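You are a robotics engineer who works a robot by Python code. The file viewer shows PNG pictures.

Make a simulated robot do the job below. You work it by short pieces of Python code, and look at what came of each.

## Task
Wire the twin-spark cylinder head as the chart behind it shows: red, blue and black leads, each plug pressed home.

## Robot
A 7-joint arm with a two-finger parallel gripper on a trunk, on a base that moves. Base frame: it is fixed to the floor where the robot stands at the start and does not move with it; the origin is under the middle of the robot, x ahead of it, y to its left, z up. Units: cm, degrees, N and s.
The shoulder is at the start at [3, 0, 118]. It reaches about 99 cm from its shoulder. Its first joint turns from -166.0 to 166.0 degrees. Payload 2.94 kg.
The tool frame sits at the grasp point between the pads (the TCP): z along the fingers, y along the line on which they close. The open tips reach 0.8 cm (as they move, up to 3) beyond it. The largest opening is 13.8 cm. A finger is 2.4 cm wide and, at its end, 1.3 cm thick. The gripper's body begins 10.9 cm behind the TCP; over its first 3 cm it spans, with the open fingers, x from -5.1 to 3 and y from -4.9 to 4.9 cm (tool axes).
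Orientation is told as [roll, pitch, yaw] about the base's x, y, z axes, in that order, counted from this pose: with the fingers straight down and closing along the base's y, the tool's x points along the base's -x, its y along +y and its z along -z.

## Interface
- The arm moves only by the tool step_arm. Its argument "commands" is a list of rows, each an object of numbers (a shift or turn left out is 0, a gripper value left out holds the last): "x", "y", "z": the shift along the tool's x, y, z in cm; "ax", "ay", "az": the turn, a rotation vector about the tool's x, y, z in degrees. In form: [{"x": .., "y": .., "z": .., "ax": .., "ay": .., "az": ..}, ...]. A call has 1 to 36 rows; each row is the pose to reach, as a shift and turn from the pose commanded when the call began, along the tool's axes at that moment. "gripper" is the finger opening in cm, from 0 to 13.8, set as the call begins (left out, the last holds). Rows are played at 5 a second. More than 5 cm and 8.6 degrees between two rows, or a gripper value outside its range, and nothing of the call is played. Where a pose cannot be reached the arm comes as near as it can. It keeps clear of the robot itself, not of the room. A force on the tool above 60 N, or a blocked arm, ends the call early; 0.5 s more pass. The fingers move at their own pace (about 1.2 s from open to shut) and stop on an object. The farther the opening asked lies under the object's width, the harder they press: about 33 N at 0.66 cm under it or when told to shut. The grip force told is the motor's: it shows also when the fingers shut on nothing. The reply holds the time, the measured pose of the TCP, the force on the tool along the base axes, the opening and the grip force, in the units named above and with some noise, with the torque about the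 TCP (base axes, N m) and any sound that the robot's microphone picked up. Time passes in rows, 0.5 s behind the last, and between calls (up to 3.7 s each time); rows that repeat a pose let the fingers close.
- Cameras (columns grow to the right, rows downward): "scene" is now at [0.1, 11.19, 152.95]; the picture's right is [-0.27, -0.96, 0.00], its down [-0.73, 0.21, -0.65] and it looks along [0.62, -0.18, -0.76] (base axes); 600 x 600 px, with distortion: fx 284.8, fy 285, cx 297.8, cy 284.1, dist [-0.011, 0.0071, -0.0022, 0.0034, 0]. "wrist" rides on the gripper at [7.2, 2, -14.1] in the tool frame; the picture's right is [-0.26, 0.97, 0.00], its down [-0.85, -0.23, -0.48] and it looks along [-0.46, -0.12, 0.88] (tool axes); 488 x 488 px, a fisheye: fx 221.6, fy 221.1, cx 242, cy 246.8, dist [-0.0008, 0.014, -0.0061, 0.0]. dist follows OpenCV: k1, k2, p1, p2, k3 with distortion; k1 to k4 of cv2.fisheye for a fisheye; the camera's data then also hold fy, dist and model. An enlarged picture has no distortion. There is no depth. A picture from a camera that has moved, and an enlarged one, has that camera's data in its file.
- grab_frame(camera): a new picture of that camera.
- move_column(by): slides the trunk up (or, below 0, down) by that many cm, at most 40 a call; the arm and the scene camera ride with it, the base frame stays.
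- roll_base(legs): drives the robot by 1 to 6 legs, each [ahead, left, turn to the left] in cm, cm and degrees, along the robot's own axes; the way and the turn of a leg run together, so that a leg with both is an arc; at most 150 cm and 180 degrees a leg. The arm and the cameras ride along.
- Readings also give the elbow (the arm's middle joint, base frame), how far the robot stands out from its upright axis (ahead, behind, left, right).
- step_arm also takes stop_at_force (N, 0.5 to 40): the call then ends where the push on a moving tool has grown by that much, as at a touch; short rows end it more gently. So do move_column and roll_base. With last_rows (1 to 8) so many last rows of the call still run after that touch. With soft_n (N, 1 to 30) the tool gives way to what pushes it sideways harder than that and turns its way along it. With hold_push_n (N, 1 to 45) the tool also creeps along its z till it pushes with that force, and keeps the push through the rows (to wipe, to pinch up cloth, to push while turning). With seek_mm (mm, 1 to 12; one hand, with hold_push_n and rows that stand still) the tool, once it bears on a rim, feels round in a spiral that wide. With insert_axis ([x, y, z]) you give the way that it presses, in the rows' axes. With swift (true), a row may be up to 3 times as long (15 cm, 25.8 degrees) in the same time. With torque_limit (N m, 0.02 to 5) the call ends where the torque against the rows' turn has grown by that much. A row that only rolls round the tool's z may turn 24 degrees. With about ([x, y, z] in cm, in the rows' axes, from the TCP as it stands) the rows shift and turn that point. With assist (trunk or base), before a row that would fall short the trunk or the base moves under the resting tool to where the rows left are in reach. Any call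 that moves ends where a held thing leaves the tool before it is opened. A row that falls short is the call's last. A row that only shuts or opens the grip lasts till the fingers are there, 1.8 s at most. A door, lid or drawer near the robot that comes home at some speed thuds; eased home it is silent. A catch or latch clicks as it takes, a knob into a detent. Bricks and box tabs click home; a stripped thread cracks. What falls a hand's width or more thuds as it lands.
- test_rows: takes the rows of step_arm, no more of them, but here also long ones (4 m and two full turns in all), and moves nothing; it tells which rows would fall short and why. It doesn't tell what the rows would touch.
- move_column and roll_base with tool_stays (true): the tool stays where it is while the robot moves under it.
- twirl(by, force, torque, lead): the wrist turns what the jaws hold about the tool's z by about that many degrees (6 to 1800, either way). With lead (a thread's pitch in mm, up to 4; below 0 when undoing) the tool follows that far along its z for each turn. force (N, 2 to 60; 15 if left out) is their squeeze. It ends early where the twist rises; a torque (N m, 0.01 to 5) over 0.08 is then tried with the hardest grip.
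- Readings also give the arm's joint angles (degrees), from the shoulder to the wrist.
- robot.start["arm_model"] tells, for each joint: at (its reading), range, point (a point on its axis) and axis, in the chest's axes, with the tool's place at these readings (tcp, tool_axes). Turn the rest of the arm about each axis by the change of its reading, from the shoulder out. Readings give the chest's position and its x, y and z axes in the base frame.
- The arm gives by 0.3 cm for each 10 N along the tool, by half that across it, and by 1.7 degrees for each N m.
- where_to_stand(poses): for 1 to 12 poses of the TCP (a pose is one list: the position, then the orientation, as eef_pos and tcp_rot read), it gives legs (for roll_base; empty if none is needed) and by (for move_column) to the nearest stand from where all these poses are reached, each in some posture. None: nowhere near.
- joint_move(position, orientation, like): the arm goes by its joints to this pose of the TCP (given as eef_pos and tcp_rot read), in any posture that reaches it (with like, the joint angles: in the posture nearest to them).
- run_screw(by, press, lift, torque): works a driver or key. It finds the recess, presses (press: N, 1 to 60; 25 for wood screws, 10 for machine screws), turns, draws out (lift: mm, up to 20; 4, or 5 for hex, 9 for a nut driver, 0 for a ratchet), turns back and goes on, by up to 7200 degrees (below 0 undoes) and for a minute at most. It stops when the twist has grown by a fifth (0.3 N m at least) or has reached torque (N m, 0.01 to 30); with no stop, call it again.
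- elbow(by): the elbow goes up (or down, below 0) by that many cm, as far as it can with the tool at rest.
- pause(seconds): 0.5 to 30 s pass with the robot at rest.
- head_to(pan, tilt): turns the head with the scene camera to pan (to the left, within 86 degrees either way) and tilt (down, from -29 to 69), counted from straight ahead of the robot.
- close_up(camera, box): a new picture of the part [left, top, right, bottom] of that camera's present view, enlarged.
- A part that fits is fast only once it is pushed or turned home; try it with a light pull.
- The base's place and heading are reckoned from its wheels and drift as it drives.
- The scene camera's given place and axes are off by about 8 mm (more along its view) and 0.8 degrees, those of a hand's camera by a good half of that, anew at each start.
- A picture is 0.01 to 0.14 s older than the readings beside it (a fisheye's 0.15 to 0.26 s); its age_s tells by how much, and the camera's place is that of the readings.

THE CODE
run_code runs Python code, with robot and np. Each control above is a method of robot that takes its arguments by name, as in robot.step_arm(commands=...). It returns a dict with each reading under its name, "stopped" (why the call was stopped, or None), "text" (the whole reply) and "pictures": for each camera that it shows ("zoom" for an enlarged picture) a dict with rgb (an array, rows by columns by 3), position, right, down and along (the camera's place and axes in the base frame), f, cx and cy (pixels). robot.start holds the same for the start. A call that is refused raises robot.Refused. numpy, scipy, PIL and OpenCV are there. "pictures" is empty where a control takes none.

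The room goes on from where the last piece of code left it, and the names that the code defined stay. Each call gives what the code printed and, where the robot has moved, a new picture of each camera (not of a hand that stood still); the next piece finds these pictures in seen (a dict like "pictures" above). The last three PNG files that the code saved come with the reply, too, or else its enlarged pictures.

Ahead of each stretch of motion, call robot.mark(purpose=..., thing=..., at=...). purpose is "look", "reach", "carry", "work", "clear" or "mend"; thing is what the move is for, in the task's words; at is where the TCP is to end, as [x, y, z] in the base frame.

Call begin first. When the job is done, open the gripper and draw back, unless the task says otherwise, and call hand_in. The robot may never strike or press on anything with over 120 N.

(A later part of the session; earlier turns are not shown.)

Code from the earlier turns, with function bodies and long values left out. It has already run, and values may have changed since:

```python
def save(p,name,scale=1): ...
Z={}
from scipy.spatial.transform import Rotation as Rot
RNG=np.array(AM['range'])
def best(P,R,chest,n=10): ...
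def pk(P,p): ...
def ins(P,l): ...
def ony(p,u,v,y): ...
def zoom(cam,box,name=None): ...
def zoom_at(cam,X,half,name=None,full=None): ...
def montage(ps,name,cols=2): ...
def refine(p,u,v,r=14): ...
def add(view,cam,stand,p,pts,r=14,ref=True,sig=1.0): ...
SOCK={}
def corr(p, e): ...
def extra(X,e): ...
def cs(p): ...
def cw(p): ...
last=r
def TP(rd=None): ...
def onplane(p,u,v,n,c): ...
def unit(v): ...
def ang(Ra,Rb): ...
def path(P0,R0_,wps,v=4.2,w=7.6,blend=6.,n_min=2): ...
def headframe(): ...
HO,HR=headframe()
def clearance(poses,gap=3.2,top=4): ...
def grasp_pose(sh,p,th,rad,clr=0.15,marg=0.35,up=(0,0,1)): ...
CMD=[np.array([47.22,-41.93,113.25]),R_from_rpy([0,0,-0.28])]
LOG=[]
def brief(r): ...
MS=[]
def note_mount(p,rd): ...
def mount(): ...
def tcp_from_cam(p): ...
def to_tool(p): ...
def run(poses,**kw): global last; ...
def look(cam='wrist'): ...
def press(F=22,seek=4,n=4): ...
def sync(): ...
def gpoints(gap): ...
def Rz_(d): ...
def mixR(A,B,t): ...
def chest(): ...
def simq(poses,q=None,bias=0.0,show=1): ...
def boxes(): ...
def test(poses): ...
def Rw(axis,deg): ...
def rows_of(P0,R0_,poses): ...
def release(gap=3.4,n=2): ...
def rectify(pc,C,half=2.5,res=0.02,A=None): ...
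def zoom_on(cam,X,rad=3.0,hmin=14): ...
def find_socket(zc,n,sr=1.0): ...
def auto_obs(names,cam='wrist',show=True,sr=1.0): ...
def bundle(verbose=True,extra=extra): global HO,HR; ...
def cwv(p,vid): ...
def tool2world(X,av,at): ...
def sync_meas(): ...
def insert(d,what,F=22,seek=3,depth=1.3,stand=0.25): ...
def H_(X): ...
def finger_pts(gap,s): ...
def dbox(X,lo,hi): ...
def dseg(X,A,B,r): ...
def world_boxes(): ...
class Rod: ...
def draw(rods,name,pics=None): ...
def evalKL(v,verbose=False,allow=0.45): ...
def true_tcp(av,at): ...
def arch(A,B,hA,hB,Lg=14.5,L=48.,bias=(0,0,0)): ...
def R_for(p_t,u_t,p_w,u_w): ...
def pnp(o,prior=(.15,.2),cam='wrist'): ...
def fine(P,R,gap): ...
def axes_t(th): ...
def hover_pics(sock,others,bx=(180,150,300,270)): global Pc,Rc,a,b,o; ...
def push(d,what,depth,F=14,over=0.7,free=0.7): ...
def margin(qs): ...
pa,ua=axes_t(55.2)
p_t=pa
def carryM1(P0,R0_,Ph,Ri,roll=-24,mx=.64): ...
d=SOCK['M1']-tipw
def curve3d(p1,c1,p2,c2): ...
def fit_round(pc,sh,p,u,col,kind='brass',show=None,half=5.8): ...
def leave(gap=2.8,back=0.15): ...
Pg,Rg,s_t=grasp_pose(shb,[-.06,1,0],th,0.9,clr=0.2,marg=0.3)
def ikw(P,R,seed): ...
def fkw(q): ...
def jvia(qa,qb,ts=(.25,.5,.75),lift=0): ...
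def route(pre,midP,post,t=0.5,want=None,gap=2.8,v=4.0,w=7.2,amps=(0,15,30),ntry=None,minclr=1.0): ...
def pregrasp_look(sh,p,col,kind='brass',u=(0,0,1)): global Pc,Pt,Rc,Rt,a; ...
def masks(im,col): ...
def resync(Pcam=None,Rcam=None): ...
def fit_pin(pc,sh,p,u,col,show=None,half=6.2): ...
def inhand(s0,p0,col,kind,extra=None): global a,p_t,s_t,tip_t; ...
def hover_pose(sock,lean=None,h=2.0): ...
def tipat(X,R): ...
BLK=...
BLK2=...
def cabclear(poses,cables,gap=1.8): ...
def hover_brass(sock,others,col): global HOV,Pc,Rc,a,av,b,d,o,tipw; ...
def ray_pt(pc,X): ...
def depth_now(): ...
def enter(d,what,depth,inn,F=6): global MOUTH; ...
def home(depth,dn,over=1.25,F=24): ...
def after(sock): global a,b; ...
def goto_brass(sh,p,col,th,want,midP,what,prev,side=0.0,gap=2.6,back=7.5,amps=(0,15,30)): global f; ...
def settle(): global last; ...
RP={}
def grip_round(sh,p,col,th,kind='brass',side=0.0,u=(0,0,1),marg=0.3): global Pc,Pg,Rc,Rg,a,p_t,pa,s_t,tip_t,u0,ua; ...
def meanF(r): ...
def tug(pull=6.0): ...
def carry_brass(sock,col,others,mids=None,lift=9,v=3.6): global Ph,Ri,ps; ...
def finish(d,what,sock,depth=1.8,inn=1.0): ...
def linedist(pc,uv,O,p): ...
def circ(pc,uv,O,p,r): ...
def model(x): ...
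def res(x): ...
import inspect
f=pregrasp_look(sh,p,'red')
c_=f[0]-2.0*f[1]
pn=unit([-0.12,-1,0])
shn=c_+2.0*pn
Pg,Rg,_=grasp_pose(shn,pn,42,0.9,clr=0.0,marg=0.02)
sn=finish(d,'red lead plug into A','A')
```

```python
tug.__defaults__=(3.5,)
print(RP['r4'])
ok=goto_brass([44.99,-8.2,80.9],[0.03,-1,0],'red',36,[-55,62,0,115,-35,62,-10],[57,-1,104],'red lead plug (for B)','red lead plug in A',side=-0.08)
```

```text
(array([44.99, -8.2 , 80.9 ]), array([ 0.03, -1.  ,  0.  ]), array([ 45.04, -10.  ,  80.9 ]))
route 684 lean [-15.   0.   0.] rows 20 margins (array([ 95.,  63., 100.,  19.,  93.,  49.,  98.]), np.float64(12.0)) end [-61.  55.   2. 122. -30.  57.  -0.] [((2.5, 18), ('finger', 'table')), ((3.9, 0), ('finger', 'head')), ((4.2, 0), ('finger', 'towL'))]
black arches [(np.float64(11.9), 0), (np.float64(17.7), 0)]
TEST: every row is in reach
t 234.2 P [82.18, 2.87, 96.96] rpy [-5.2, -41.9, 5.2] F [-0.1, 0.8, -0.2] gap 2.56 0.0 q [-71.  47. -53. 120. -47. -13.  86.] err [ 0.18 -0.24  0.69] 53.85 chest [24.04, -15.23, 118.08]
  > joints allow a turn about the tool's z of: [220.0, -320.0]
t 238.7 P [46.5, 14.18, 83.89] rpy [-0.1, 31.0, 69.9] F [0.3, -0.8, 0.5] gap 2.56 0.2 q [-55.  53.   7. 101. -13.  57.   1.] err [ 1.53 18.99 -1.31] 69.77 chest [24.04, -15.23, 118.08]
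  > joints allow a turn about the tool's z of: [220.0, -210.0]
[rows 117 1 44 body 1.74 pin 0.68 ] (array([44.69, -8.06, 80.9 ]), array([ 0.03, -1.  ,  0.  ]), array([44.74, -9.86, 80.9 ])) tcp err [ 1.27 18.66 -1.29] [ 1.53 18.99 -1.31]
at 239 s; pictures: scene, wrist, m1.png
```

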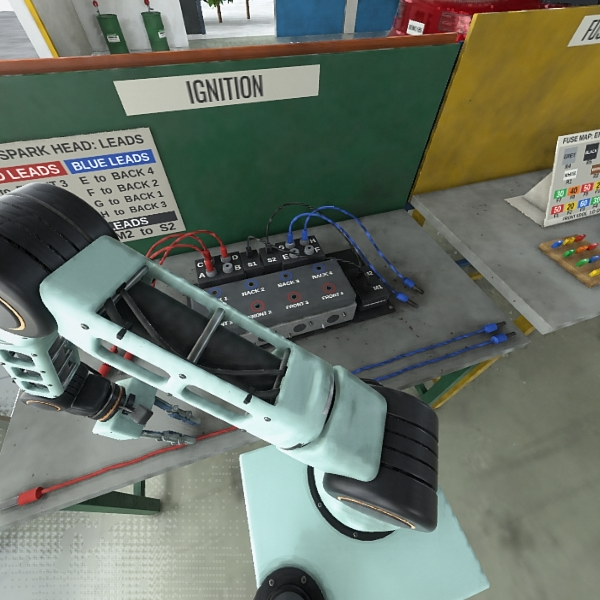

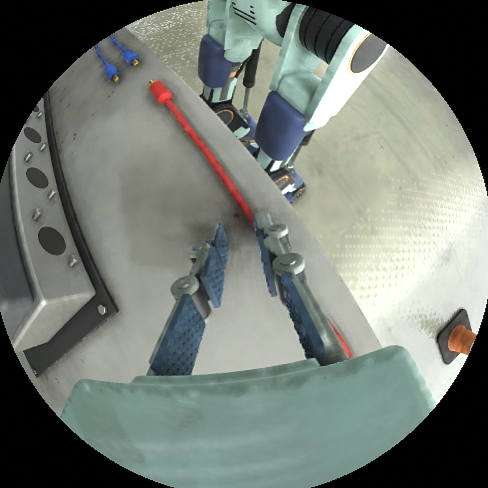

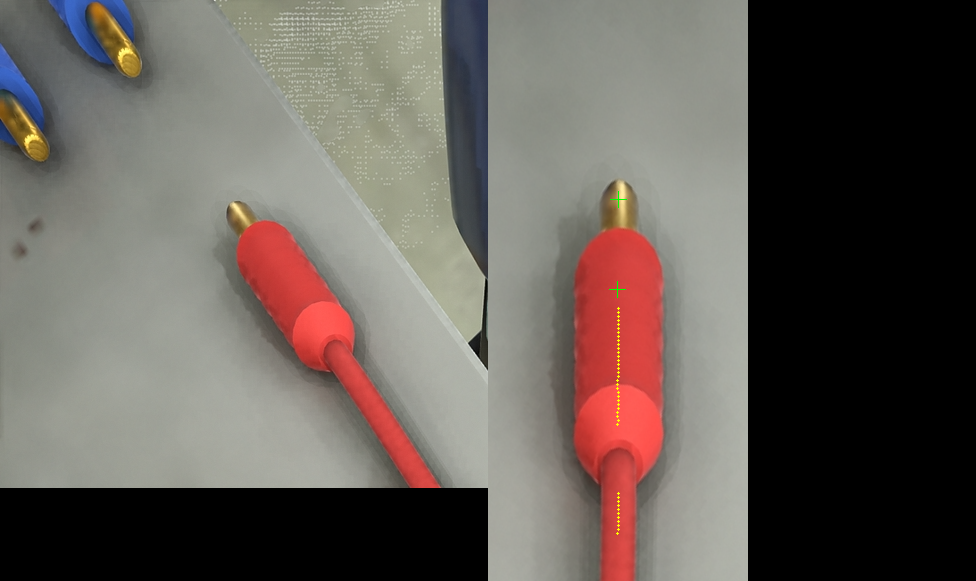

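```python
import types,dis,builtins
used={}
def names(co):
    out=set(i.argval for i in dis.get_instructions(co) if i.opname=='LOAD_GLOBAL')
    for k in co.co_consts:
        if isinstance(k,types.CodeType):out|=names(k)
    return out
for k_,v_ in list(globals().items()):
    if isinstance(v_,types.FunctionType) and v_.__globals__ is globals():
        for nm in names(v_.__code__):
            if nm in globals() and not callable(globals()[nm]) and not isinstance(globals()[nm],types.ModuleType):used.setdefault(nm,[]).append(k_)
for k_,v_ in used.items():print(k_,v_[:6])
```

```text
R0 ['R_from_rpy', 'rpy_from_R']
PT ['fk']
TA0 ['fk']
q0 ['fk', 'best']
AX ['fk']
TC0 ['fk']
RNG ['ik', 'best', 'margin', 'route']
th ['pk', 'ins']
Z ['zoom', 'finish']
robot ['zoom', 'run', 'look', 'test', 'insert', 'push']
seen ['zoom_at', 'look', 'zoom_on']
OBS ['add', 'bundle']
GROUPS ['bundle']
CAL ['bundle', 'cs', 'cw', 'to_tool', 'auto_obs', 'zoom_on']
SOCK ['bundle', 'headframe', 'boxes', '_b', 'auto_obs', 'find_socket']
last ['TP', 'look', 'tug', 'chest', 'simq', 'auto_obs']
TIP ['gpoints', 'grasp_pose', 'finger_pts', 'inhand']
WM ['gpoints']
HO ['clearance', '_b', 'H_', 'evalKL', 'world_boxes', 'draw']
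HR ['clearance', '_b', 'find_socket', 'H_', 'evalKL', 'world_boxes']
CMD ['brief', 'run', 'press', 'sync', 'tug', 'test']
LOG ['run']
MS ['note_mount', 'mount']
NOTED ['look']
DOWN ['press', 'hover_pose']
ZT ['_b']
ve ['cwv']
STUDS ['evalKL', 'fine']
BODY ['evalKL', 'fine', 'cabclear']
a ['hover_pics', 'pregrasp_look', 'grip_round', 'inhand', 'hover_brass', 'after']
Rc ['hover_pics', 'hover_brass']
Pc ['hover_pics', 'hover_brass']
b ['hover_pics', 'hover_brass', 'after']
HOV ['push', 'enter']
RB ['fit_round']
Pt ['pregrasp_look', 'grip_round']
pa ['grip_round', 'inhand', 'hover_brass', 'model']
Pg ['grip_round']
ua ['grip_round', 'inhand', 'hover_pose', 'model']
Rg ['grip_round', 'carry_brass']
u0 ['inhand']
s_t ['inhand', 'hover_brass']
tip_t ['inhand', 'hover_pose', 'tipat', 'cabclear', 'hover_brass', 'carry_brass']
p_t ['inhand', 'hover_pose', 'cabclear', 'hover_brass']
tipw ['hover_brass']
d ['hover_brass']
av ['hover_brass']
o ['hover_brass']
MOUTH ['depth_now']
BLK ['goto_brass', 'carry_brass']
BLK2 ['goto_brass', 'carry_brass']
Ph ['carry_brass']
Ri ['carry_brass']
ps ['carry_brass']
L_ ['res']
R_ ['res']
at ['res']
S ['res']
at 239 s; pictures: none, as the robot has not moved
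```

```python
RDOWN_=np.diag([-1.,1,-1]);R0=RDOWN_.copy()
def R_from_rpy(r): return Rot.from_euler('xyz',r,degrees=True).as_matrix()@np.diag([-1.,1,-1])
def rpy_from_R(R): return Rot.from_matrix(R@np.diag([-1.,1,-1])).as_euler('xyz',degrees=True)
wv=look();Pcam,Rcam=tcp_from_cam(wv);print('reading vs camera',ang(TP()[1],Rcam),TP()[0]-Pcam)
# reconstruct the stray path
Pb,Rb,rb_=LOG[-2];Pe,Re,re_=LOG[-1]
Rtrue=R_from_rpy(rb_['tcp_rot']);Ptrue=np.array(rb_['eef_pos']);E=Rtrue@Rb.T;print('frame error',np.degrees(Rot.from_matrix(E).as_rotvec()))
print('predicted end',Ptrue+E@(Pe-Pb),'real',re_['eef_pos'])
Pg_,Rg_,_=grasp_pose([44.99,-8.2,80.9],[0.03,-1,0],36,0.9,clr=0.2,marg=0.3)
A_=(Pb-7.5*Rb[:,2]+[0,0,1],Rb);Rm=Rot.from_rotvec(np.radians([-15,0,0])).as_matrix()@mixR(Rb,Rg_,.5)
pp=path(Pb,Rb,[A_,(np.array([57,-1,104.]),Rm),(Pg_+[-.5,0,10],Rg_),(Pg_+[0,0,2.3],Rg_)],v=4,w=7.2)
real=[(Ptrue+E@(P_-Pb),E@R_) for P_,R_ in pp]
for i,(P_,R_) in enumerate(real):print(i,P_.round(1),R_[:,2].round(2),clearance([(P_,R_)],2.6,1))
sv=look('scene');za=zoom('scene',[150,205,270,325]);zb=zoom('scene',[60,290,180,410]);montage([za,zb],'m0')
```

```text
reading vs camera 6.244842914266118 [ 0.26  0.33 -0.02]
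frame error [ 23.19  -4.09 -21.4 ]
predicted end [46.63 13.89 83.88] real [46.5, 14.18, 83.89]
0 [81.2  2.8 98.2] [ 0.67 -0.03 -0.74] [((1.6, 0), ('finger', 'towL'))]
1 [ 79.3   2.8 100.6] [ 0.67 -0.03 -0.74] [((4.6, 0), ('finger', 'towL'))]
2 [ 76.8   2.8 102.7] [ 0.65 -0.04 -0.76] [((7.0, 0), ('finger', 'head'))]
3 [ 74.3   3.1 103.3] [ 0.6  -0.05 -0.8 ] [((7.4, 0), ('finger', 'head'))]
4 [ 71.9   3.5 103.2] [ 0.54 -0.08 -0.84] [((7.1, 0), ('finger', 'head'))]
5 [ 69.4   3.8 103.1] [ 0.47 -0.11 -0.88] [((6.9, 0), ('finger', 'head'))]
6 [ 66.9   4.2 103. ] [ 0.4  -0.15 -0.91] [((6.7, 0), ('finger', 'head'))]
7 [ 64.4   4.6 102.9] [ 0.33 -0.2  -0.92] [((6.7, 0), ('finger', 'head'))]
8 [ 61.9   4.9 102.8] [ 0.26 -0.24 -0.93] [((7.1, 0), ('finger', 'head'))]
9 [ 59.5   5.3 102.7] [ 0.19 -0.3  -0.94] [((8.1, 0), ('finger', 'head'))]
10 [ 57.1   5.8 102. ] [ 0.13 -0.34 -0.93] [((8.8, 0), ('finger', 'head'))]
11 [ 54.9   6.6 100.7] [ 0.07 -0.37 -0.93] [((9.1, 0), ('finger', 'head'))]
12 [52.7  7.5 98.8] [ 0.02 -0.39 -0.92] [((9.8, 0), ('finger', 'head'))]
13 [50.7  8.5 96.7] [-0.04 -0.41 -0.91] [((10.0, 0), ('finger', 'studs'))]
14 [48.6  9.5 94.6] [-0.09 -0.43 -0.9 ] [((10.9, 0), ('finger', 'studs'))]
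15 [46.6 10.5 92.5] [-0.14 -0.46 -0.88] [((9.1, 0), ('finger', 'table'))]
16 [45.6 11.6 89.8] [-0.16 -0.48 -0.86] [((6.6, 0), ('finger', 'table'))]
17 [45.9 12.8 86.9] [-0.17 -0.48 -0.86] [((3.8, 0), ('finger', 'table'))]
18 [46.3 13.5 84.9] [-0.17 -0.48 -0.86] [((1.7, 0), ('finger', 'table'))]
19 [46.6 13.9 83.9] [-0.17 -0.48 -0.86] [((0.7, 0), ('finger', 'table'))]
at 239 s; pictures: m0.png
```

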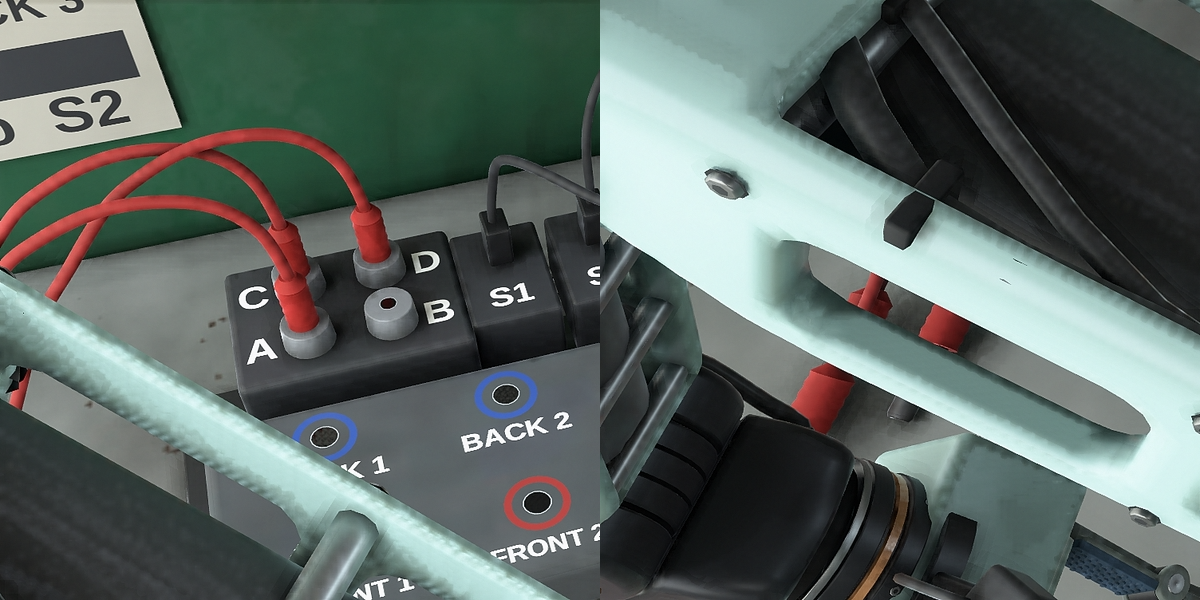

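```python
MS[:]=[m_ for m_ in MS if m_[0][0]>6.5];print(len(MS),mount()[0])
Pcam,Rcam=tcp_from_cam(look());print('reading vs camera',ang(TP()[1],Rcam),TP()[0]-Pcam)
CMD[:]=[(TP()[0]+Pcam)/2,Rot.from_matrix(np.array([TP()[1],Rcam])).mean().as_matrix()]
_run0=run
def run(poses,**kw):
    Pm,Rm=TP()
    assert ang(Rm,CMD[1])<4 and np.linalg.norm(Pm-CMD[0])<2.2,('commanded pose and reading disagree',ang(Rm,CMD[1]),Pm-CMD[0])
    return _run0(poses,**kw)
sh=np.array([44.9,-8.15,80.9]);p=unit([0.03,-1,0])
Pg,Rg,_=grasp_pose(sh,p,36,0.9,clr=0.2,marg=0.15);Pg=Pg-0.08*Rg[:,1]
ps=path(*CMD,[(np.array([45.8,6,88.]),mixR(CMD[1],Rg,.5)),(Pg+[0,2,4.5],Rg),(Pg+[0,0,2.3],Rg)],v=4,w=7)
qs=simq(ps,show=0);print(len(ps),margin(qs),qs[-1].round(),clearance(ps,2.6,2))
if test(ps):
    robot.mark(purpose='mend',thing='red lead plug (for B)',at=[float(x) for x in Pg])
    r=run(ps);f=pregrasp_look(sh,p,'red')
```

```text
64 [  7.25   1.98 -14.13]
reading vs camera 0.19048018085388216 [ 0.06 -0.09  0.2 ]
8 (array([103.,  63., 140.,  25., 134.,  52., 169.]), np.float64(4.0)) [-61.  55.   1. 122. -30.  57.  -1.] [((1.3, 0), ('finger', 'table')), ((7.5, 7), ('body', 'table'))]
TEST: every row is in reach
t 240.7 P [45.18, -5.04, 85.46] rpy [-0.2, 54.0, 91.2] F [-0.1, -0.2, -0.1] gap 2.56 0.2 q [-61.  55.   0. 122. -30.  57.  -1.] err [ 0.3  -0.13  0.26] 0.38 chest [24.14, -15.31, 118.1]
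  > joints allow a turn about the tool's z of: [200.0, -200.0]
[rows 50 60 44 body 1.57 pin 0.737 ] (array([44.77, -8.36, 80.9 ]), array([ 0.02, -1.  ,  0.  ]), array([ 44.81, -10.16,  80.9 ])) tcp err [ 0.28 -0.1   0.21] [ 0.3  -0.13  0.26]
at 241 s; pictures: scene, wrist, m1.png
```

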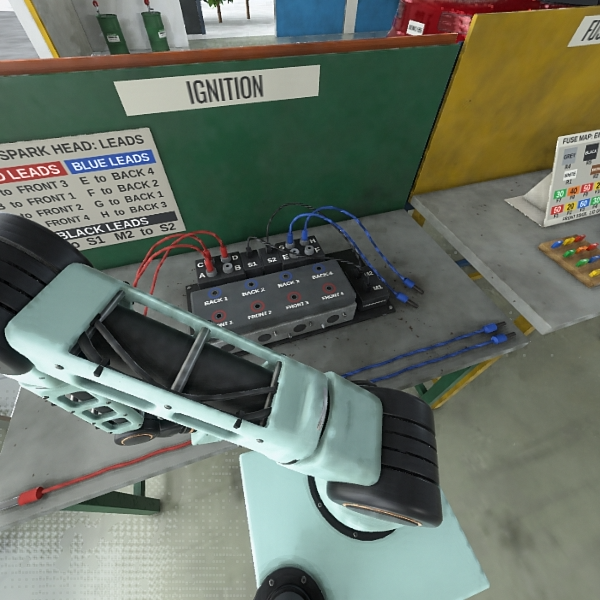

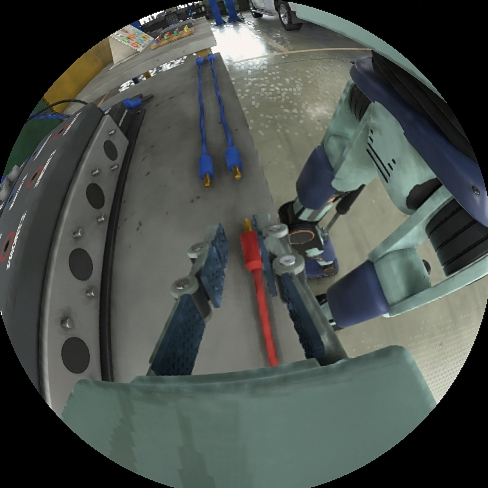

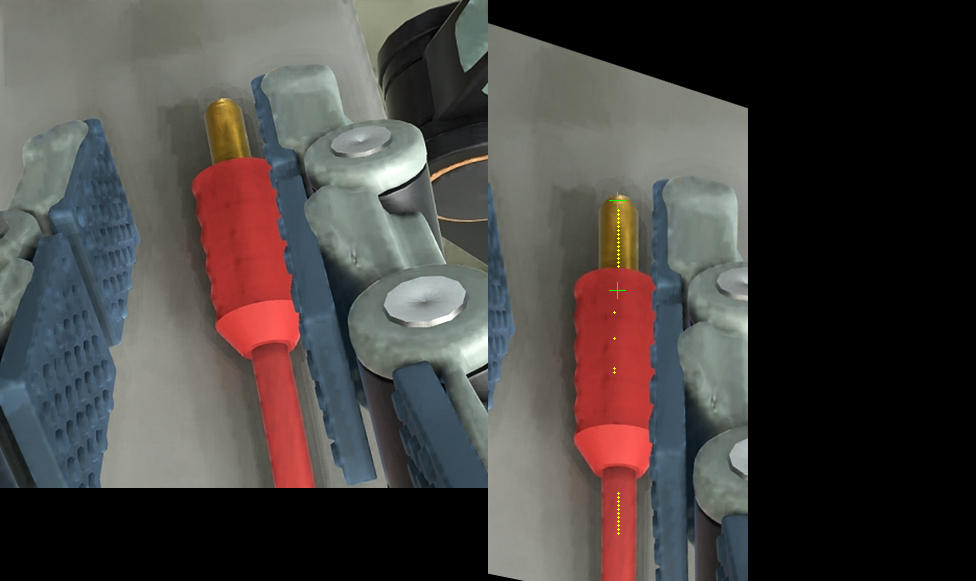

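```python
robot.mark(purpose='reach',thing='red lead plug (for B)',at=[float(x) for x in Pg])
ok=grip_round(f[0],f[1],'red',36,side=-0.06,marg=0.1)
```

```text
t 242.8 P [44.77, -5.26, 82.67] rpy [-0.2, 54.0, 91.3] F [0.3, 0.2, 1.5] gap 2.56 0.0 q [-62.  59.   0. 121. -30.  54.   0.] err [ 0.29 -0.2   0.  ] 0.21 chest [24.14, -15.31, 118.09]
  > joints allow a turn about the tool's z of: [200.0, -200.0]
  > stopped in row 8: the force on the tool changed by as much as was asked; the commanded pose now lies on the row's line, as far along as the tool got
  STOPPED stopped in row 8: the force on the tool changed by as much as was asked; the commanded pose now lies on the row's line, as far along as the tool got
height over nominal touch -0.03
t 243.8 P [44.6, -5.22, 82.62] rpy [-0.2, 54.0, 91.3] F [-0.4, 0.2, -0.6] gap 1.75 32.5 q [-62.  59.   0. 121. -30.  54.   0.] err [ 0.12 -0.16 -0.1 ] 0.21 chest [24.14, -15.31, 118.1]
  > joints allow a turn about the tool's z of: [200.0, -200.0]
[pin rows 43 width 0.733 cable rows 37 ] in hand: shoulder a 3.28 y 0.11 u -1.87 tip y 0.13 skew 0.4 lead 3.09
at 244 s; pictures: scene, wrist, m1.png
```

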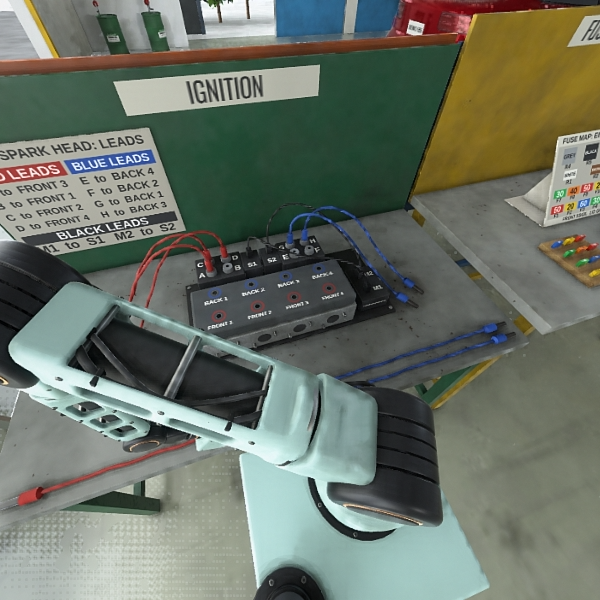

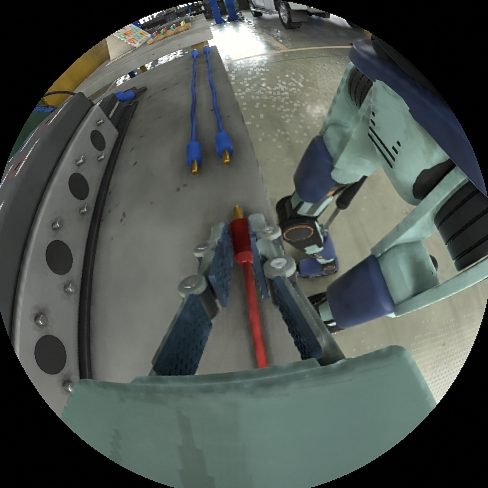

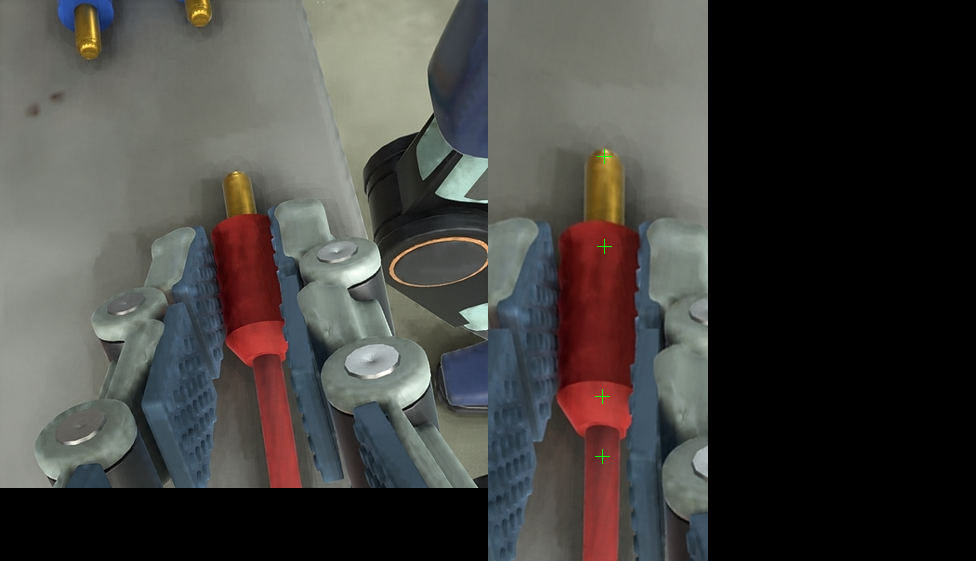

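```python
for P_,R_,r_ in LOG:
    if r_['clock']>120: print(r_['clock'],r_['eef_pos'],r_['finger_gap'],r_['finger_force'],r_['wrist_force'],round(float(np.degrees(np.arcsin(-R_[2,2])))))
```

```text
Traceback (most recent call last):
  File "code129", line 1, in <module>
    for P_,R_,r_ in LOG:
        ^^^^^^^^
ValueError: too many values to unpack (expected 3)
at 244 s; pictures: none, as the robot has not moved
```

```python
for e_ in LOG:
    if len(e_)==3 and e_[2]['clock']>100 and e_[2]['finger_force']>5:
        r_=e_[2];print(r_['clock'],r_['eef_pos'],r_['finger_gap'],r_['finger_force'],r_['wrist_force'],round(float(np.degrees(np.arcsin(-e_[1][2,2])))))
```

```text
103.6 [57.83, -22.43, 82.69] 1.79 32.8 [-0.5, -0.5, 0.6] 36
108.4 [87.43, -26.69, 100.77] 1.79 33.0 [0.4, 0.1, -0.1] 54
111.2 [87.66, -26.86, 98.23] 1.79 32.9 [1.4, -1.3, 3.8] 54
113.1 [87.6, -26.9, 96.78] 1.79 32.7 [-6.3, 0.2, 21.7] 54
114.0 [87.67, -26.73, 96.86] 1.79 32.8 [-1.7, -1.4, -2.3] 54
122.7 [52.58, -21.32, 83.21] 1.78 32.9 [-0.3, -0.1, -0.4] 36
127.7 [86.81, -22.33, 100.61] 1.78 32.6 [0.7, -1.1, -0.1] 54
135.2 [87.06, -22.02, 98.75] 1.78 33.2 [-1.0, -0.2, -0.3] 54
136.6 [86.91, -22.11, 97.86] 1.78 33.0 [-3.6, -0.8, 3.3] 54
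138.3 [86.95, -22.06, 96.98] 1.78 32.6 [-7.2, 0.3, 22.5] 54
139.2 [86.89, -22.05, 97.11] 1.78 32.9 [0.6, -0.9, -5.8] 54
148.4 [55.76, -4.65, 82.71] 1.78 32.5 [-0.3, -0.2, -0.4] 36
153.3 [86.48, 2.81, 100.95] 1.78 32.9 [-1.0, -0.5, -0.5] 54
155.8 [86.62, 2.88, 98.09] 1.78 32.8 [1.5, 0.0, 5.3] 54
157.4 [86.46, 2.99, 96.87] 1.78 33.0 [-2.1, -1.9, 20.1] 54
158.3 [86.66, 2.98, 96.97] 1.78 33.1 [1.3, 0.6, -0.6] 54
159.0 [86.67, 2.98, 96.98] 1.78 32.8 [2.0, -0.1, -6.5] 54
169.3 [52.38, -4.6, 82.75] 1.76 32.8 [0.3, -0.7, -0.8] 36
171.1 [54.29, -3.34, 96.95] 0.02 26.4 [-0.1, -0.6, 0.6] 46
176.0 [52.35, -5.28, 82.68] 1.8 32.7 [0.1, -0.2, -0.1] 36
177.5 [52.31, -5.16, 85.14] 1.8 32.5 [-0.2, 0.6, -0.4] 36
182.3 [86.74, -1.56, 100.21] 1.8 33.1 [0.0, -0.6, -0.7] 54
185.0 [86.94, -1.75, 97.87] 1.8 33.2 [3.2, 1.3, 1.8] 54
186.8 [86.93, -1.74, 96.4] 1.8 32.5 [-0.5, -0.8, 18.2] 54
187.7 [86.96, -1.74, 96.43] 1.8 32.6 [3.0, 2.0, -2.7] 54
197.3 [48.37, -4.8, 82.75] 1.77 33.2 [-0.1, -0.3, -0.6] 36
202.8 [82.01, 2.77, 100.57] 1.77 32.9 [-0.6, -0.1, -0.8] 54
215.7 [55.03, -19.35, 84.53] 1.66 32.7 [-0.6, -0.3, -0.9] 80
216.9 [55.09, -19.47, 83.94] 1.66 33.2 [0.3, 0.0, 0.9] 80
222.8 [55.34, -17.76, 82.92] 1.81 33.1 [-0.1, 0.0, -0.6] 42
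228.3 [81.81, 3.03, 100.01] 1.81 33.1 [0.2, -0.8, 0.0] 48
230.8 [82.08, 3.12, 97.63] 1.81 32.8 [-1.2, 0.6, 5.0] 48
232.5 [82.16, 3.08, 96.65] 1.81 33.1 [-4.2, -0.1, 25.2] 48
233.4 [82.19, 3.02, 96.57] 1.81 32.9 [0.9, 1.7, -9.3] 48
243.8 [44.6, -5.22, 82.62] 1.75 32.5 [-0.4, 0.2, -0.6] 36
at 244 s; pictures: none, as the robot has not moved
```

```python
prev=None
for e_ in LOG:
    if len(e_)==3:
        r_=e_[2]
        if r_['finger_gap']!=prev:print(r_['clock'],r_['finger_gap'],r_['finger_force'],end=' | ')
        prev=r_['finger_gap']
zz=zoom('wrist',[215,195,275,275]);save(zz,'z.png')
```

```text
10.1 2.2 32.4 | 22.8 3.39 0.1 | 30.6 2.85 0.0 | 31.3 1.55 32.7 | 36.4 1.53 32.9 | 43.1 2.79 0.0 | 51.8 2.33 32.9 | 53.6 0.01 24.9 | 55.5 1.27 0.1 | 59.6 3.0 0.0 | 60.6 2.25 32.3 | 67.0 2.17 32.6 | 73.8 3.39 0.1 | 78.9 3.0 0.0 | 80.6 1.52 32.1 | 95.3 2.88 0.1 | 103.6 1.79 32.8 | 114.9 2.56 0.1 | 122.7 1.78 32.9 | 140.0 2.61 0.0 | 148.4 1.78 32.5 | 160.4 2.51 0.0 | 166.0 2.54 0.1 | 169.3 1.76 32.8 | 171.1 0.02 26.4 | 172.9 2.58 0.0 | 176.0 1.8 32.7 | 188.4 2.55 0.1 | 197.3 1.77 33.2 | 215.7 1.66 32.7 | 217.5 2.51 0.1 | 222.8 1.81 33.1 | 234.2 2.56 0.0 | 243.8 1.75 32.5 |
at 244 s; pictures: z.png
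```

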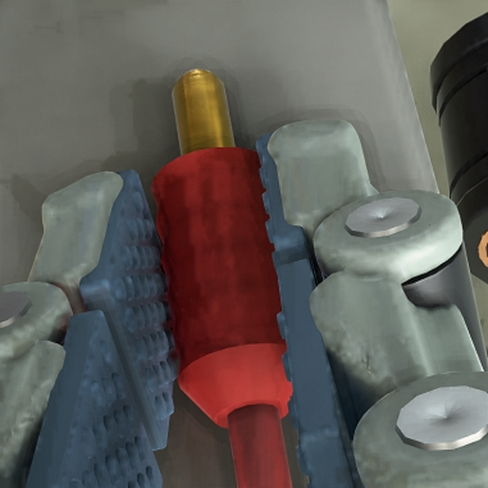

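```python
def carry_rows(sock,mids,lift=9,v=3.6):
    Ph_,Ri_=hover_pose(sock);Pa=CMD[0].copy()
    wps=[(np.r_[Pa[:2],82.7+lift],Rg)]+[tipat(X,mixR(Rg,Ri_,t)) for X,t in mids]+[(Ph_,Ri_)]
    return path(Pa,Rg,wps,v=v)+[(Ph_-[0,0,3.8],Ri_)]
rods=[]
for mids,col in(([((58,-7,101),.35),((73,-4,104),.85),((80.4,-1.8,98.5),1)],(255,0,0)),([((52,-20,99),.2),((70,-10,104),.8),((80.4,-1.8,98.5),1)],(200,100,0)),([((50,-27,98),.15),((70,-14,104),.75),((80.4,-1.8,98.5),1)],(0,150,0))):
    pp=carry_rows('B',mids)
    rd=Rod([[44.7,-4.7,80.9],[44.0,47,80.9]],Lg=13,mp=80)
    rd.follow([(P_+R_@(s_t-3.6*p_t),-(R_@p_t)) for P_,R_ in pp],ds=2.0);rods.append((rd.X.copy(),col));print(rd.plug())
draw(rods,'m0')
```

```text
(array([42.2,  2.7, 79.9]), array([-0.9 ,  0.09, -0.42]))
(array([52.1, 22.1, 80.5]), array([-0.78,  0.59, -0.2 ]))
(array([51.1, 18.5, 80.5]), array([-0.84,  0.51, -0.21]))
at 244 s; pictures: m0.png
```

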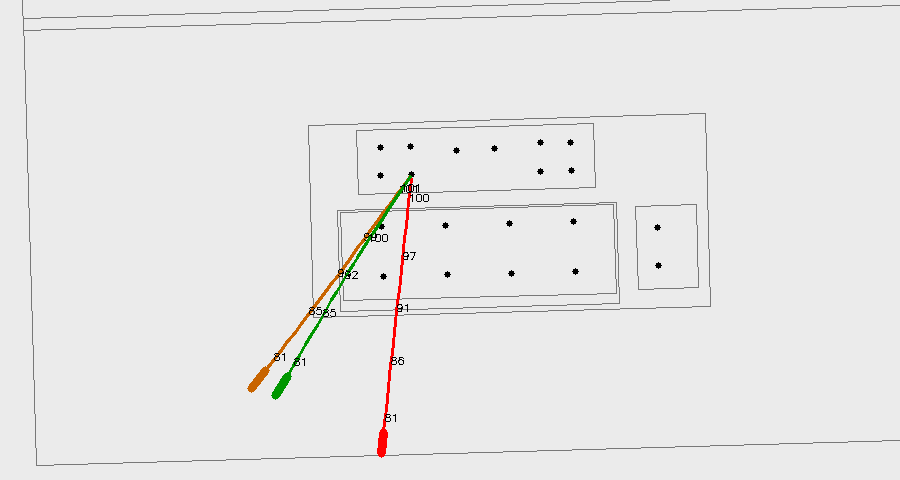

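```python
Ph,Ri=hover_pose('B')
robot.mark(purpose='carry',thing='red lead plug to B',at=[float(x) for x in Ph-[0,0,3.8]])
Pa=CMD[0].copy()
r=run([(Pa+[0,0,z_],Rg) for z_ in(.25,.7,1.6,3.2,5.0,6.2)])
look();inhand(s_t,pa,'red','brass')
```

```text
t 245.4 P [44.56, -5.28, 88.96] rpy [-0.1, 53.8, 91.4] F [0.7, -0.4, 0.0] gap 1.75 33.0 q [-61.  48.   2. 126. -29.  60.  -2.] err [ 0.08 -0.22  0.04] 0.28 chest [24.14, -15.31, 118.1]
  > joints allow a turn about the tool's z of: [200.0, -210.0]
Traceback (most recent call last):
  File "code134", line 5, in <module>
    look();inhand(s_t,pa,'red','brass')
           ~~~~~~^^^^^^^^^^^^^^^^^^^^^^
  File "code89", line 31, in inhand
    s_t,p_t,tip_t=fit_pin(at,s0,pa,ua,col,show=ims)
                  ~~~~~~~^^^^^^^^^^^^^^^^^^^^^^^^^^
  File "code89", line 19, in fit_pin
    a1,w1=np.median(pin[:,0]),np.median(pin[:,1])
                    ~~~^^^^^
IndexError: too many indices for array: array is 1-dimensional, but 2 were indexed
at 245 s; pictures: scene, wrist, 554_zoom.png
```

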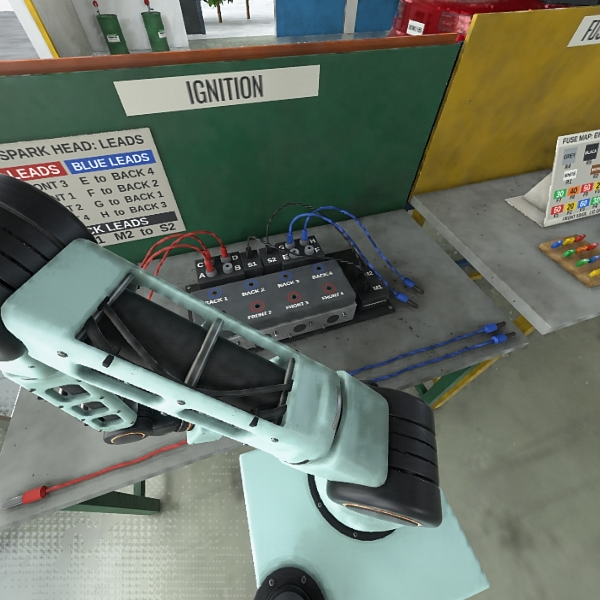

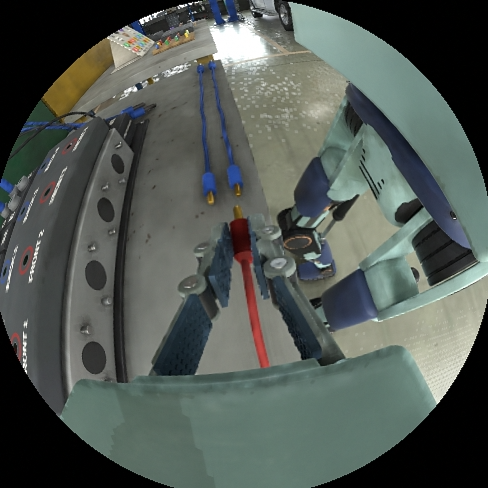

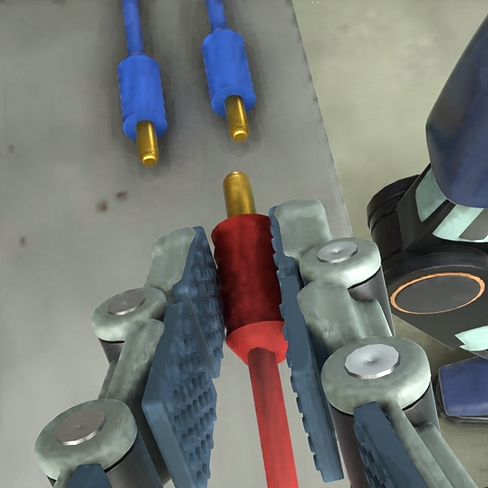

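```python
ok=carry_brass('B','red',['B1','B2'],mids=[((53,-15,99),.22),((70,-8,104),.8),((80.4,-1.8,98.5),1)],lift=8,v=3.3)
```

```text
22 (array([103.,  72., 118.,  14., 133.,  54., 126.]), np.float64(10.0)) [-40.  27. -25. 120. -27.   1.  46.] [((4.0, 17), ('finger', 'towL')), ((5.5, 17), ('finger', 'coilL'))] [(np.float64(5.1), 21), (np.float64(10.7), 22)]
TEST: every row is in reach
t 250.2 P [82.32, -2.05, 100.55] rpy [-0.7, -36.5, 1.9] F [0.5, 0.0, -0.4] gap 1.75 33.0 q [-41.  28. -26. 120. -27.   0.  46.] err [ 0.08 -0.09 -0.02] 0.54 chest [24.14, -15.3, 118.1]
  > joints allow a turn about the tool's z of: [310.0, -350.0]
B 106 [0.16 0.11]; B1 85 [-0.02  0.08]; B2 85 [0.02 0.06]; 
[pin rows 38 width 0.753 cable rows 37 ] in hand: shoulder a 3.28 y 0.12 u -1.87 tip y 0.08 skew -1.1 lead 3.09
view err [-0.06 -0.02  0.08  0.06 -0.13  0.04] res 1.2
d [-0.08  0.11 -1.84] plug axis [ 0.01 -0.03 -1.  ] scene px of tip [184.19 219.75]
at 251 s; pictures: scene, wrist, obs.png, m1.png
```

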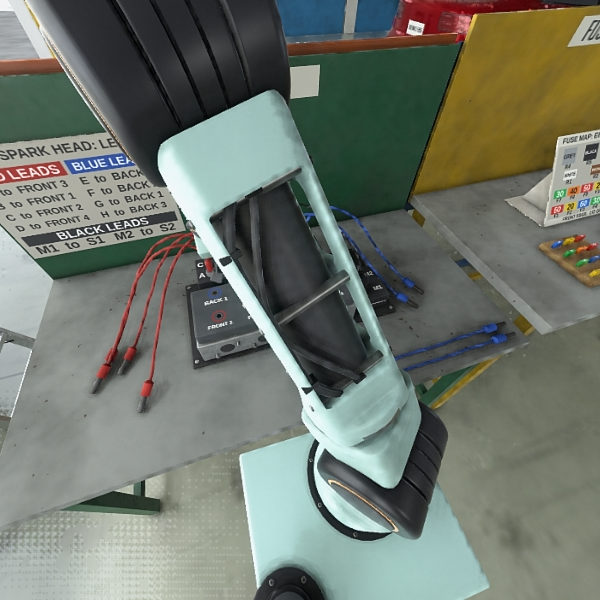

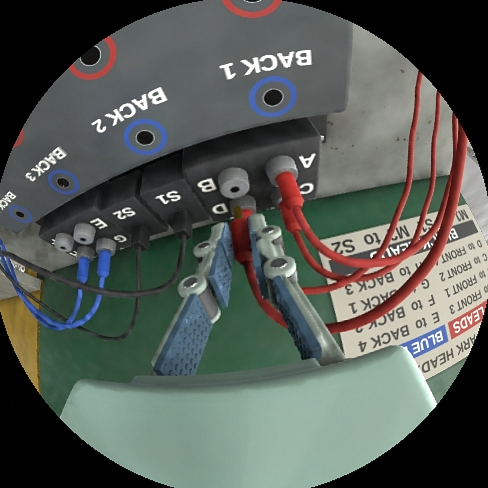

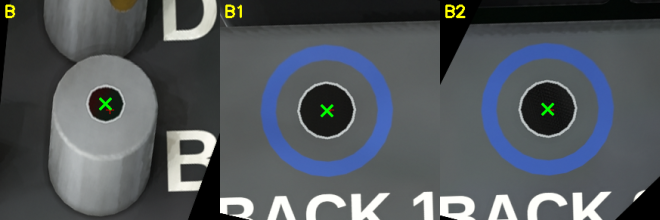

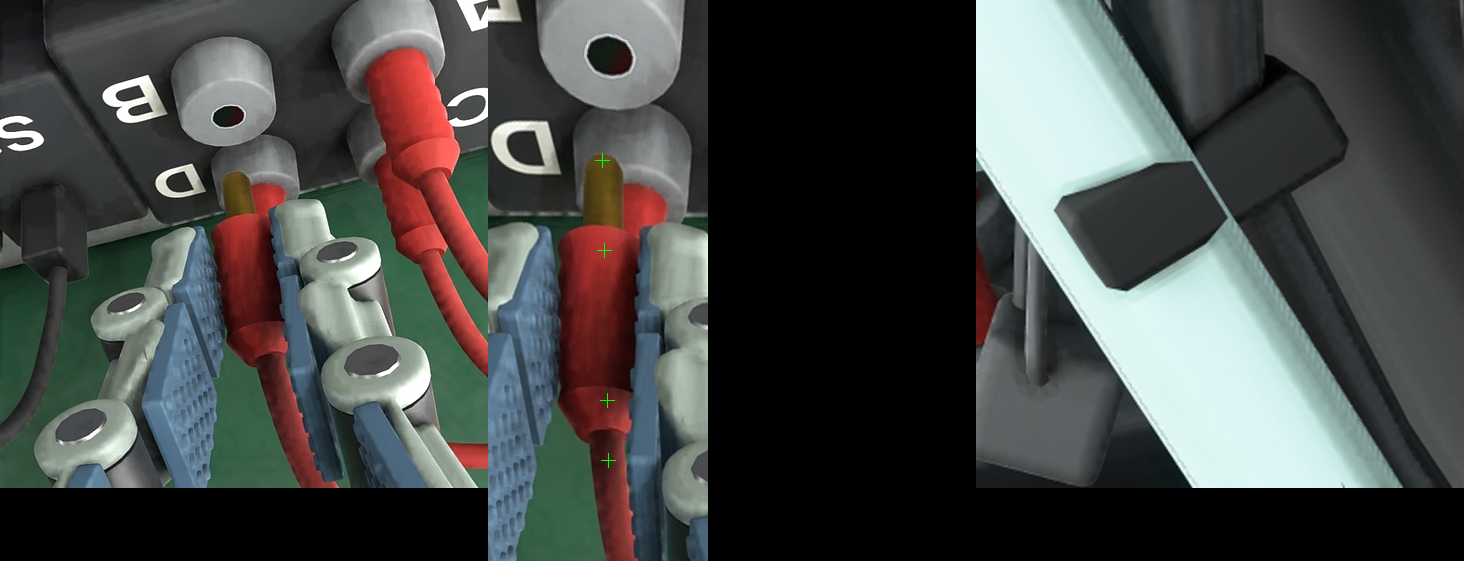

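```python
Z['redends']=zoom('scene',[75,330,165,420]);save(Z['redends'],'z.png')
sn=finish(d+[0.03,0,0],'red lead plug into B','B');print(sn)
```

```text
t 256.5 P [82.37, -1.93, 97.89] rpy [-0.2, -36.3, 1.9] F [0.9, 2.5, 1.9] gap 1.75 33.2 q [-41.  31. -27. 120. -26.  -4.  46.] err [ 0.18 -0.08  0.17] 0.44 chest [24.14, -15.27, 118.09]
  > joints allow a turn about the tool's z of: [240.0, -310.0]
in by 0.76
t 258.5 P [82.3, -1.98, 96.65] rpy [-0.1, -37.0, 1.7] F [-3.1, 1.1, 20.8] gap 1.75 32.6 q [-43.  34. -29. 120. -24.  -7.  46.] err [ 0.11 -0.13  1.12] 1.06 chest [24.03, -15.32, 118.23]
  > joints allow a turn about the tool's z of: [290.0, -310.0]
  > heard: snap
in by 2.08 of 1.8
t 259.4 P [82.4, -2.04, 96.71] rpy [-0.4, -36.1, 2.0] F [2.0, 2.6, -4.2] gap 1.75 32.7 q [-42.  33. -27. 120. -25.  -6.  46.] err [ 0.21 -0.19 -0.1 ] 0.2 chest [24.22, -15.14, 118.14]
  > mean force: [1.92, 2.65, -4.73]
  > joints allow a turn about the tool's z of: [240.0, -310.0]
pull -4.73 rose 0.06
True
at 259 s; pictures: scene, wrist, z.png, m0.png
```

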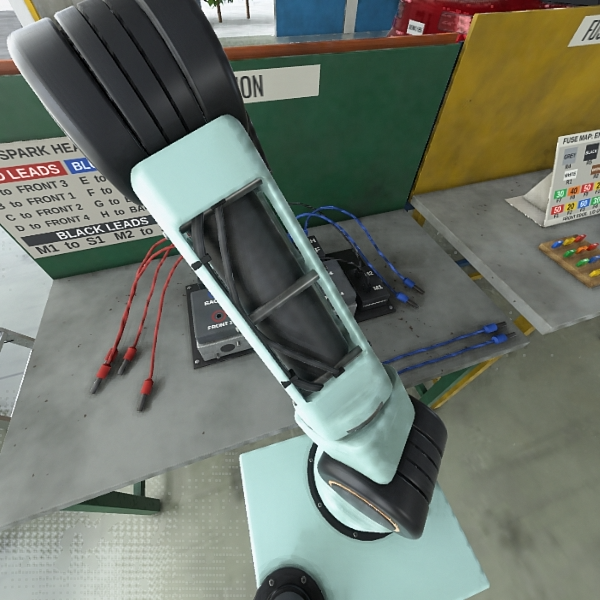

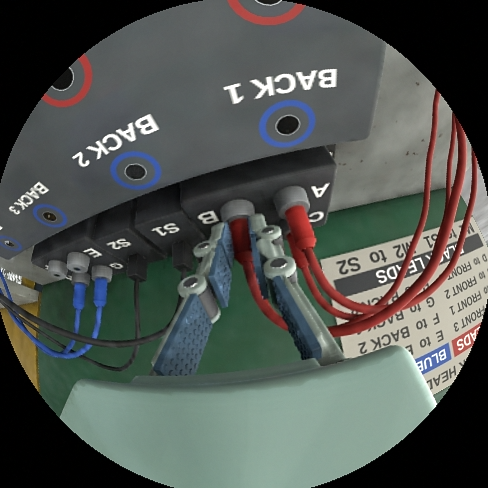

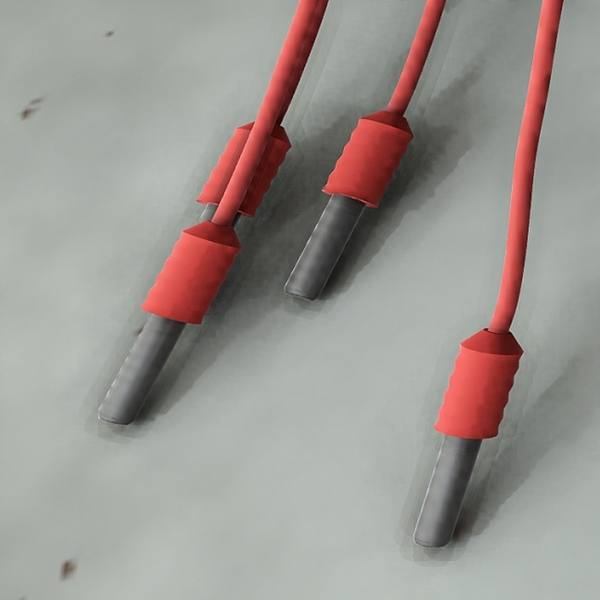

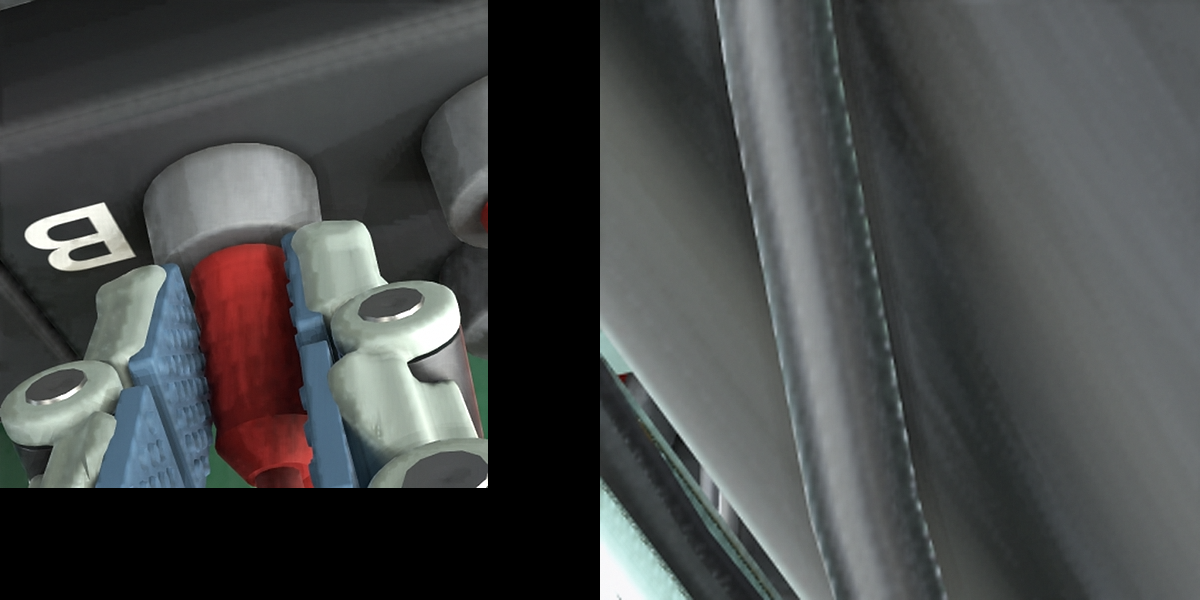

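```python
look('scene')
Z['bl1']=zoom('scene',[380,265,435,320]);Z['bl2']=zoom('scene',[290,190,440,340])
save(Z['bl1'],'a.png');save(Z['bl2'],'b.png')
for k_,v_ in SOCK.items():print(k_,v_.round(2))
print(HO,HR);print(boxes());print(np.array(BLK).round(1));print(np.array(BLK2).round(1))
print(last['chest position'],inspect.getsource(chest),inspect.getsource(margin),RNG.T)
```

```text
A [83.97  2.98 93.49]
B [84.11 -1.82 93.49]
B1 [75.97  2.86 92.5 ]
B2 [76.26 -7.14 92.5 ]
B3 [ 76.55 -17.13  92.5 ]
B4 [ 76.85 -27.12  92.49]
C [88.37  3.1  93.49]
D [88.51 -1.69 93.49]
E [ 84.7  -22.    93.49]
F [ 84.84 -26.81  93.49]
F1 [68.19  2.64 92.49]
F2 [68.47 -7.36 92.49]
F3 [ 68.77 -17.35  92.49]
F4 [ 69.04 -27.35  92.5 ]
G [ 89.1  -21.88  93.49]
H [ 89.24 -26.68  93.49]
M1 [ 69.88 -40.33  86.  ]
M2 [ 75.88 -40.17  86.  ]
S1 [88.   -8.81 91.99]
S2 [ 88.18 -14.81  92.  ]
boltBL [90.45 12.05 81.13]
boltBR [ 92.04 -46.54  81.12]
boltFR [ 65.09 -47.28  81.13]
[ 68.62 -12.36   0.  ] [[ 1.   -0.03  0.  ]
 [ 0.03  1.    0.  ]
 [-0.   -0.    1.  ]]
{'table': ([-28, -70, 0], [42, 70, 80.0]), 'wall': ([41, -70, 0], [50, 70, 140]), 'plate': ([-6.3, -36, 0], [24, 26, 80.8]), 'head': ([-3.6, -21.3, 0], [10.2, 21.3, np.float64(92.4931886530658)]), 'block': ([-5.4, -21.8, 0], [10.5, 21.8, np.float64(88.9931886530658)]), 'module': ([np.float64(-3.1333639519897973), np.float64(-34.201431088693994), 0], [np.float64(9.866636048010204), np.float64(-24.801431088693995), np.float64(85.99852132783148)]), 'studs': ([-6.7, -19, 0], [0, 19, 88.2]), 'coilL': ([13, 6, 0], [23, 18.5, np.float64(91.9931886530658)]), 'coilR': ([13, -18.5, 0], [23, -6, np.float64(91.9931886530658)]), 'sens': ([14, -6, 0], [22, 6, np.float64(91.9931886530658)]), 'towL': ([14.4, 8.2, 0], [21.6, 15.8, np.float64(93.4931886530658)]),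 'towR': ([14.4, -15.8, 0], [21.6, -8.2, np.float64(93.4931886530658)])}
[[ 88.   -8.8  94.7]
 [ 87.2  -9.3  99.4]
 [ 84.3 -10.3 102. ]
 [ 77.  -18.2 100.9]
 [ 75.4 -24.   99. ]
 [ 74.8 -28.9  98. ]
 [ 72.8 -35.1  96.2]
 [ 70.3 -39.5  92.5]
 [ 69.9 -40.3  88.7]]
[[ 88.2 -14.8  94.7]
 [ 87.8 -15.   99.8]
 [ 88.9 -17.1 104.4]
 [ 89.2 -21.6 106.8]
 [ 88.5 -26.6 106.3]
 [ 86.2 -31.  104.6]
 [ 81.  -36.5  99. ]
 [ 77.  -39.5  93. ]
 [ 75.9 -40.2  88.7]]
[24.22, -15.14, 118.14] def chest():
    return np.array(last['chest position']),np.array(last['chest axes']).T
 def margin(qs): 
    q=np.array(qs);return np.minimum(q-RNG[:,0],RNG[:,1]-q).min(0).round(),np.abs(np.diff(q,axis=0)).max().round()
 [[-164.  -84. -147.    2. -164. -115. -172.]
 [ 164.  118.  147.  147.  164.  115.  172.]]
at 259 s; pictures: a.png, b.png
```

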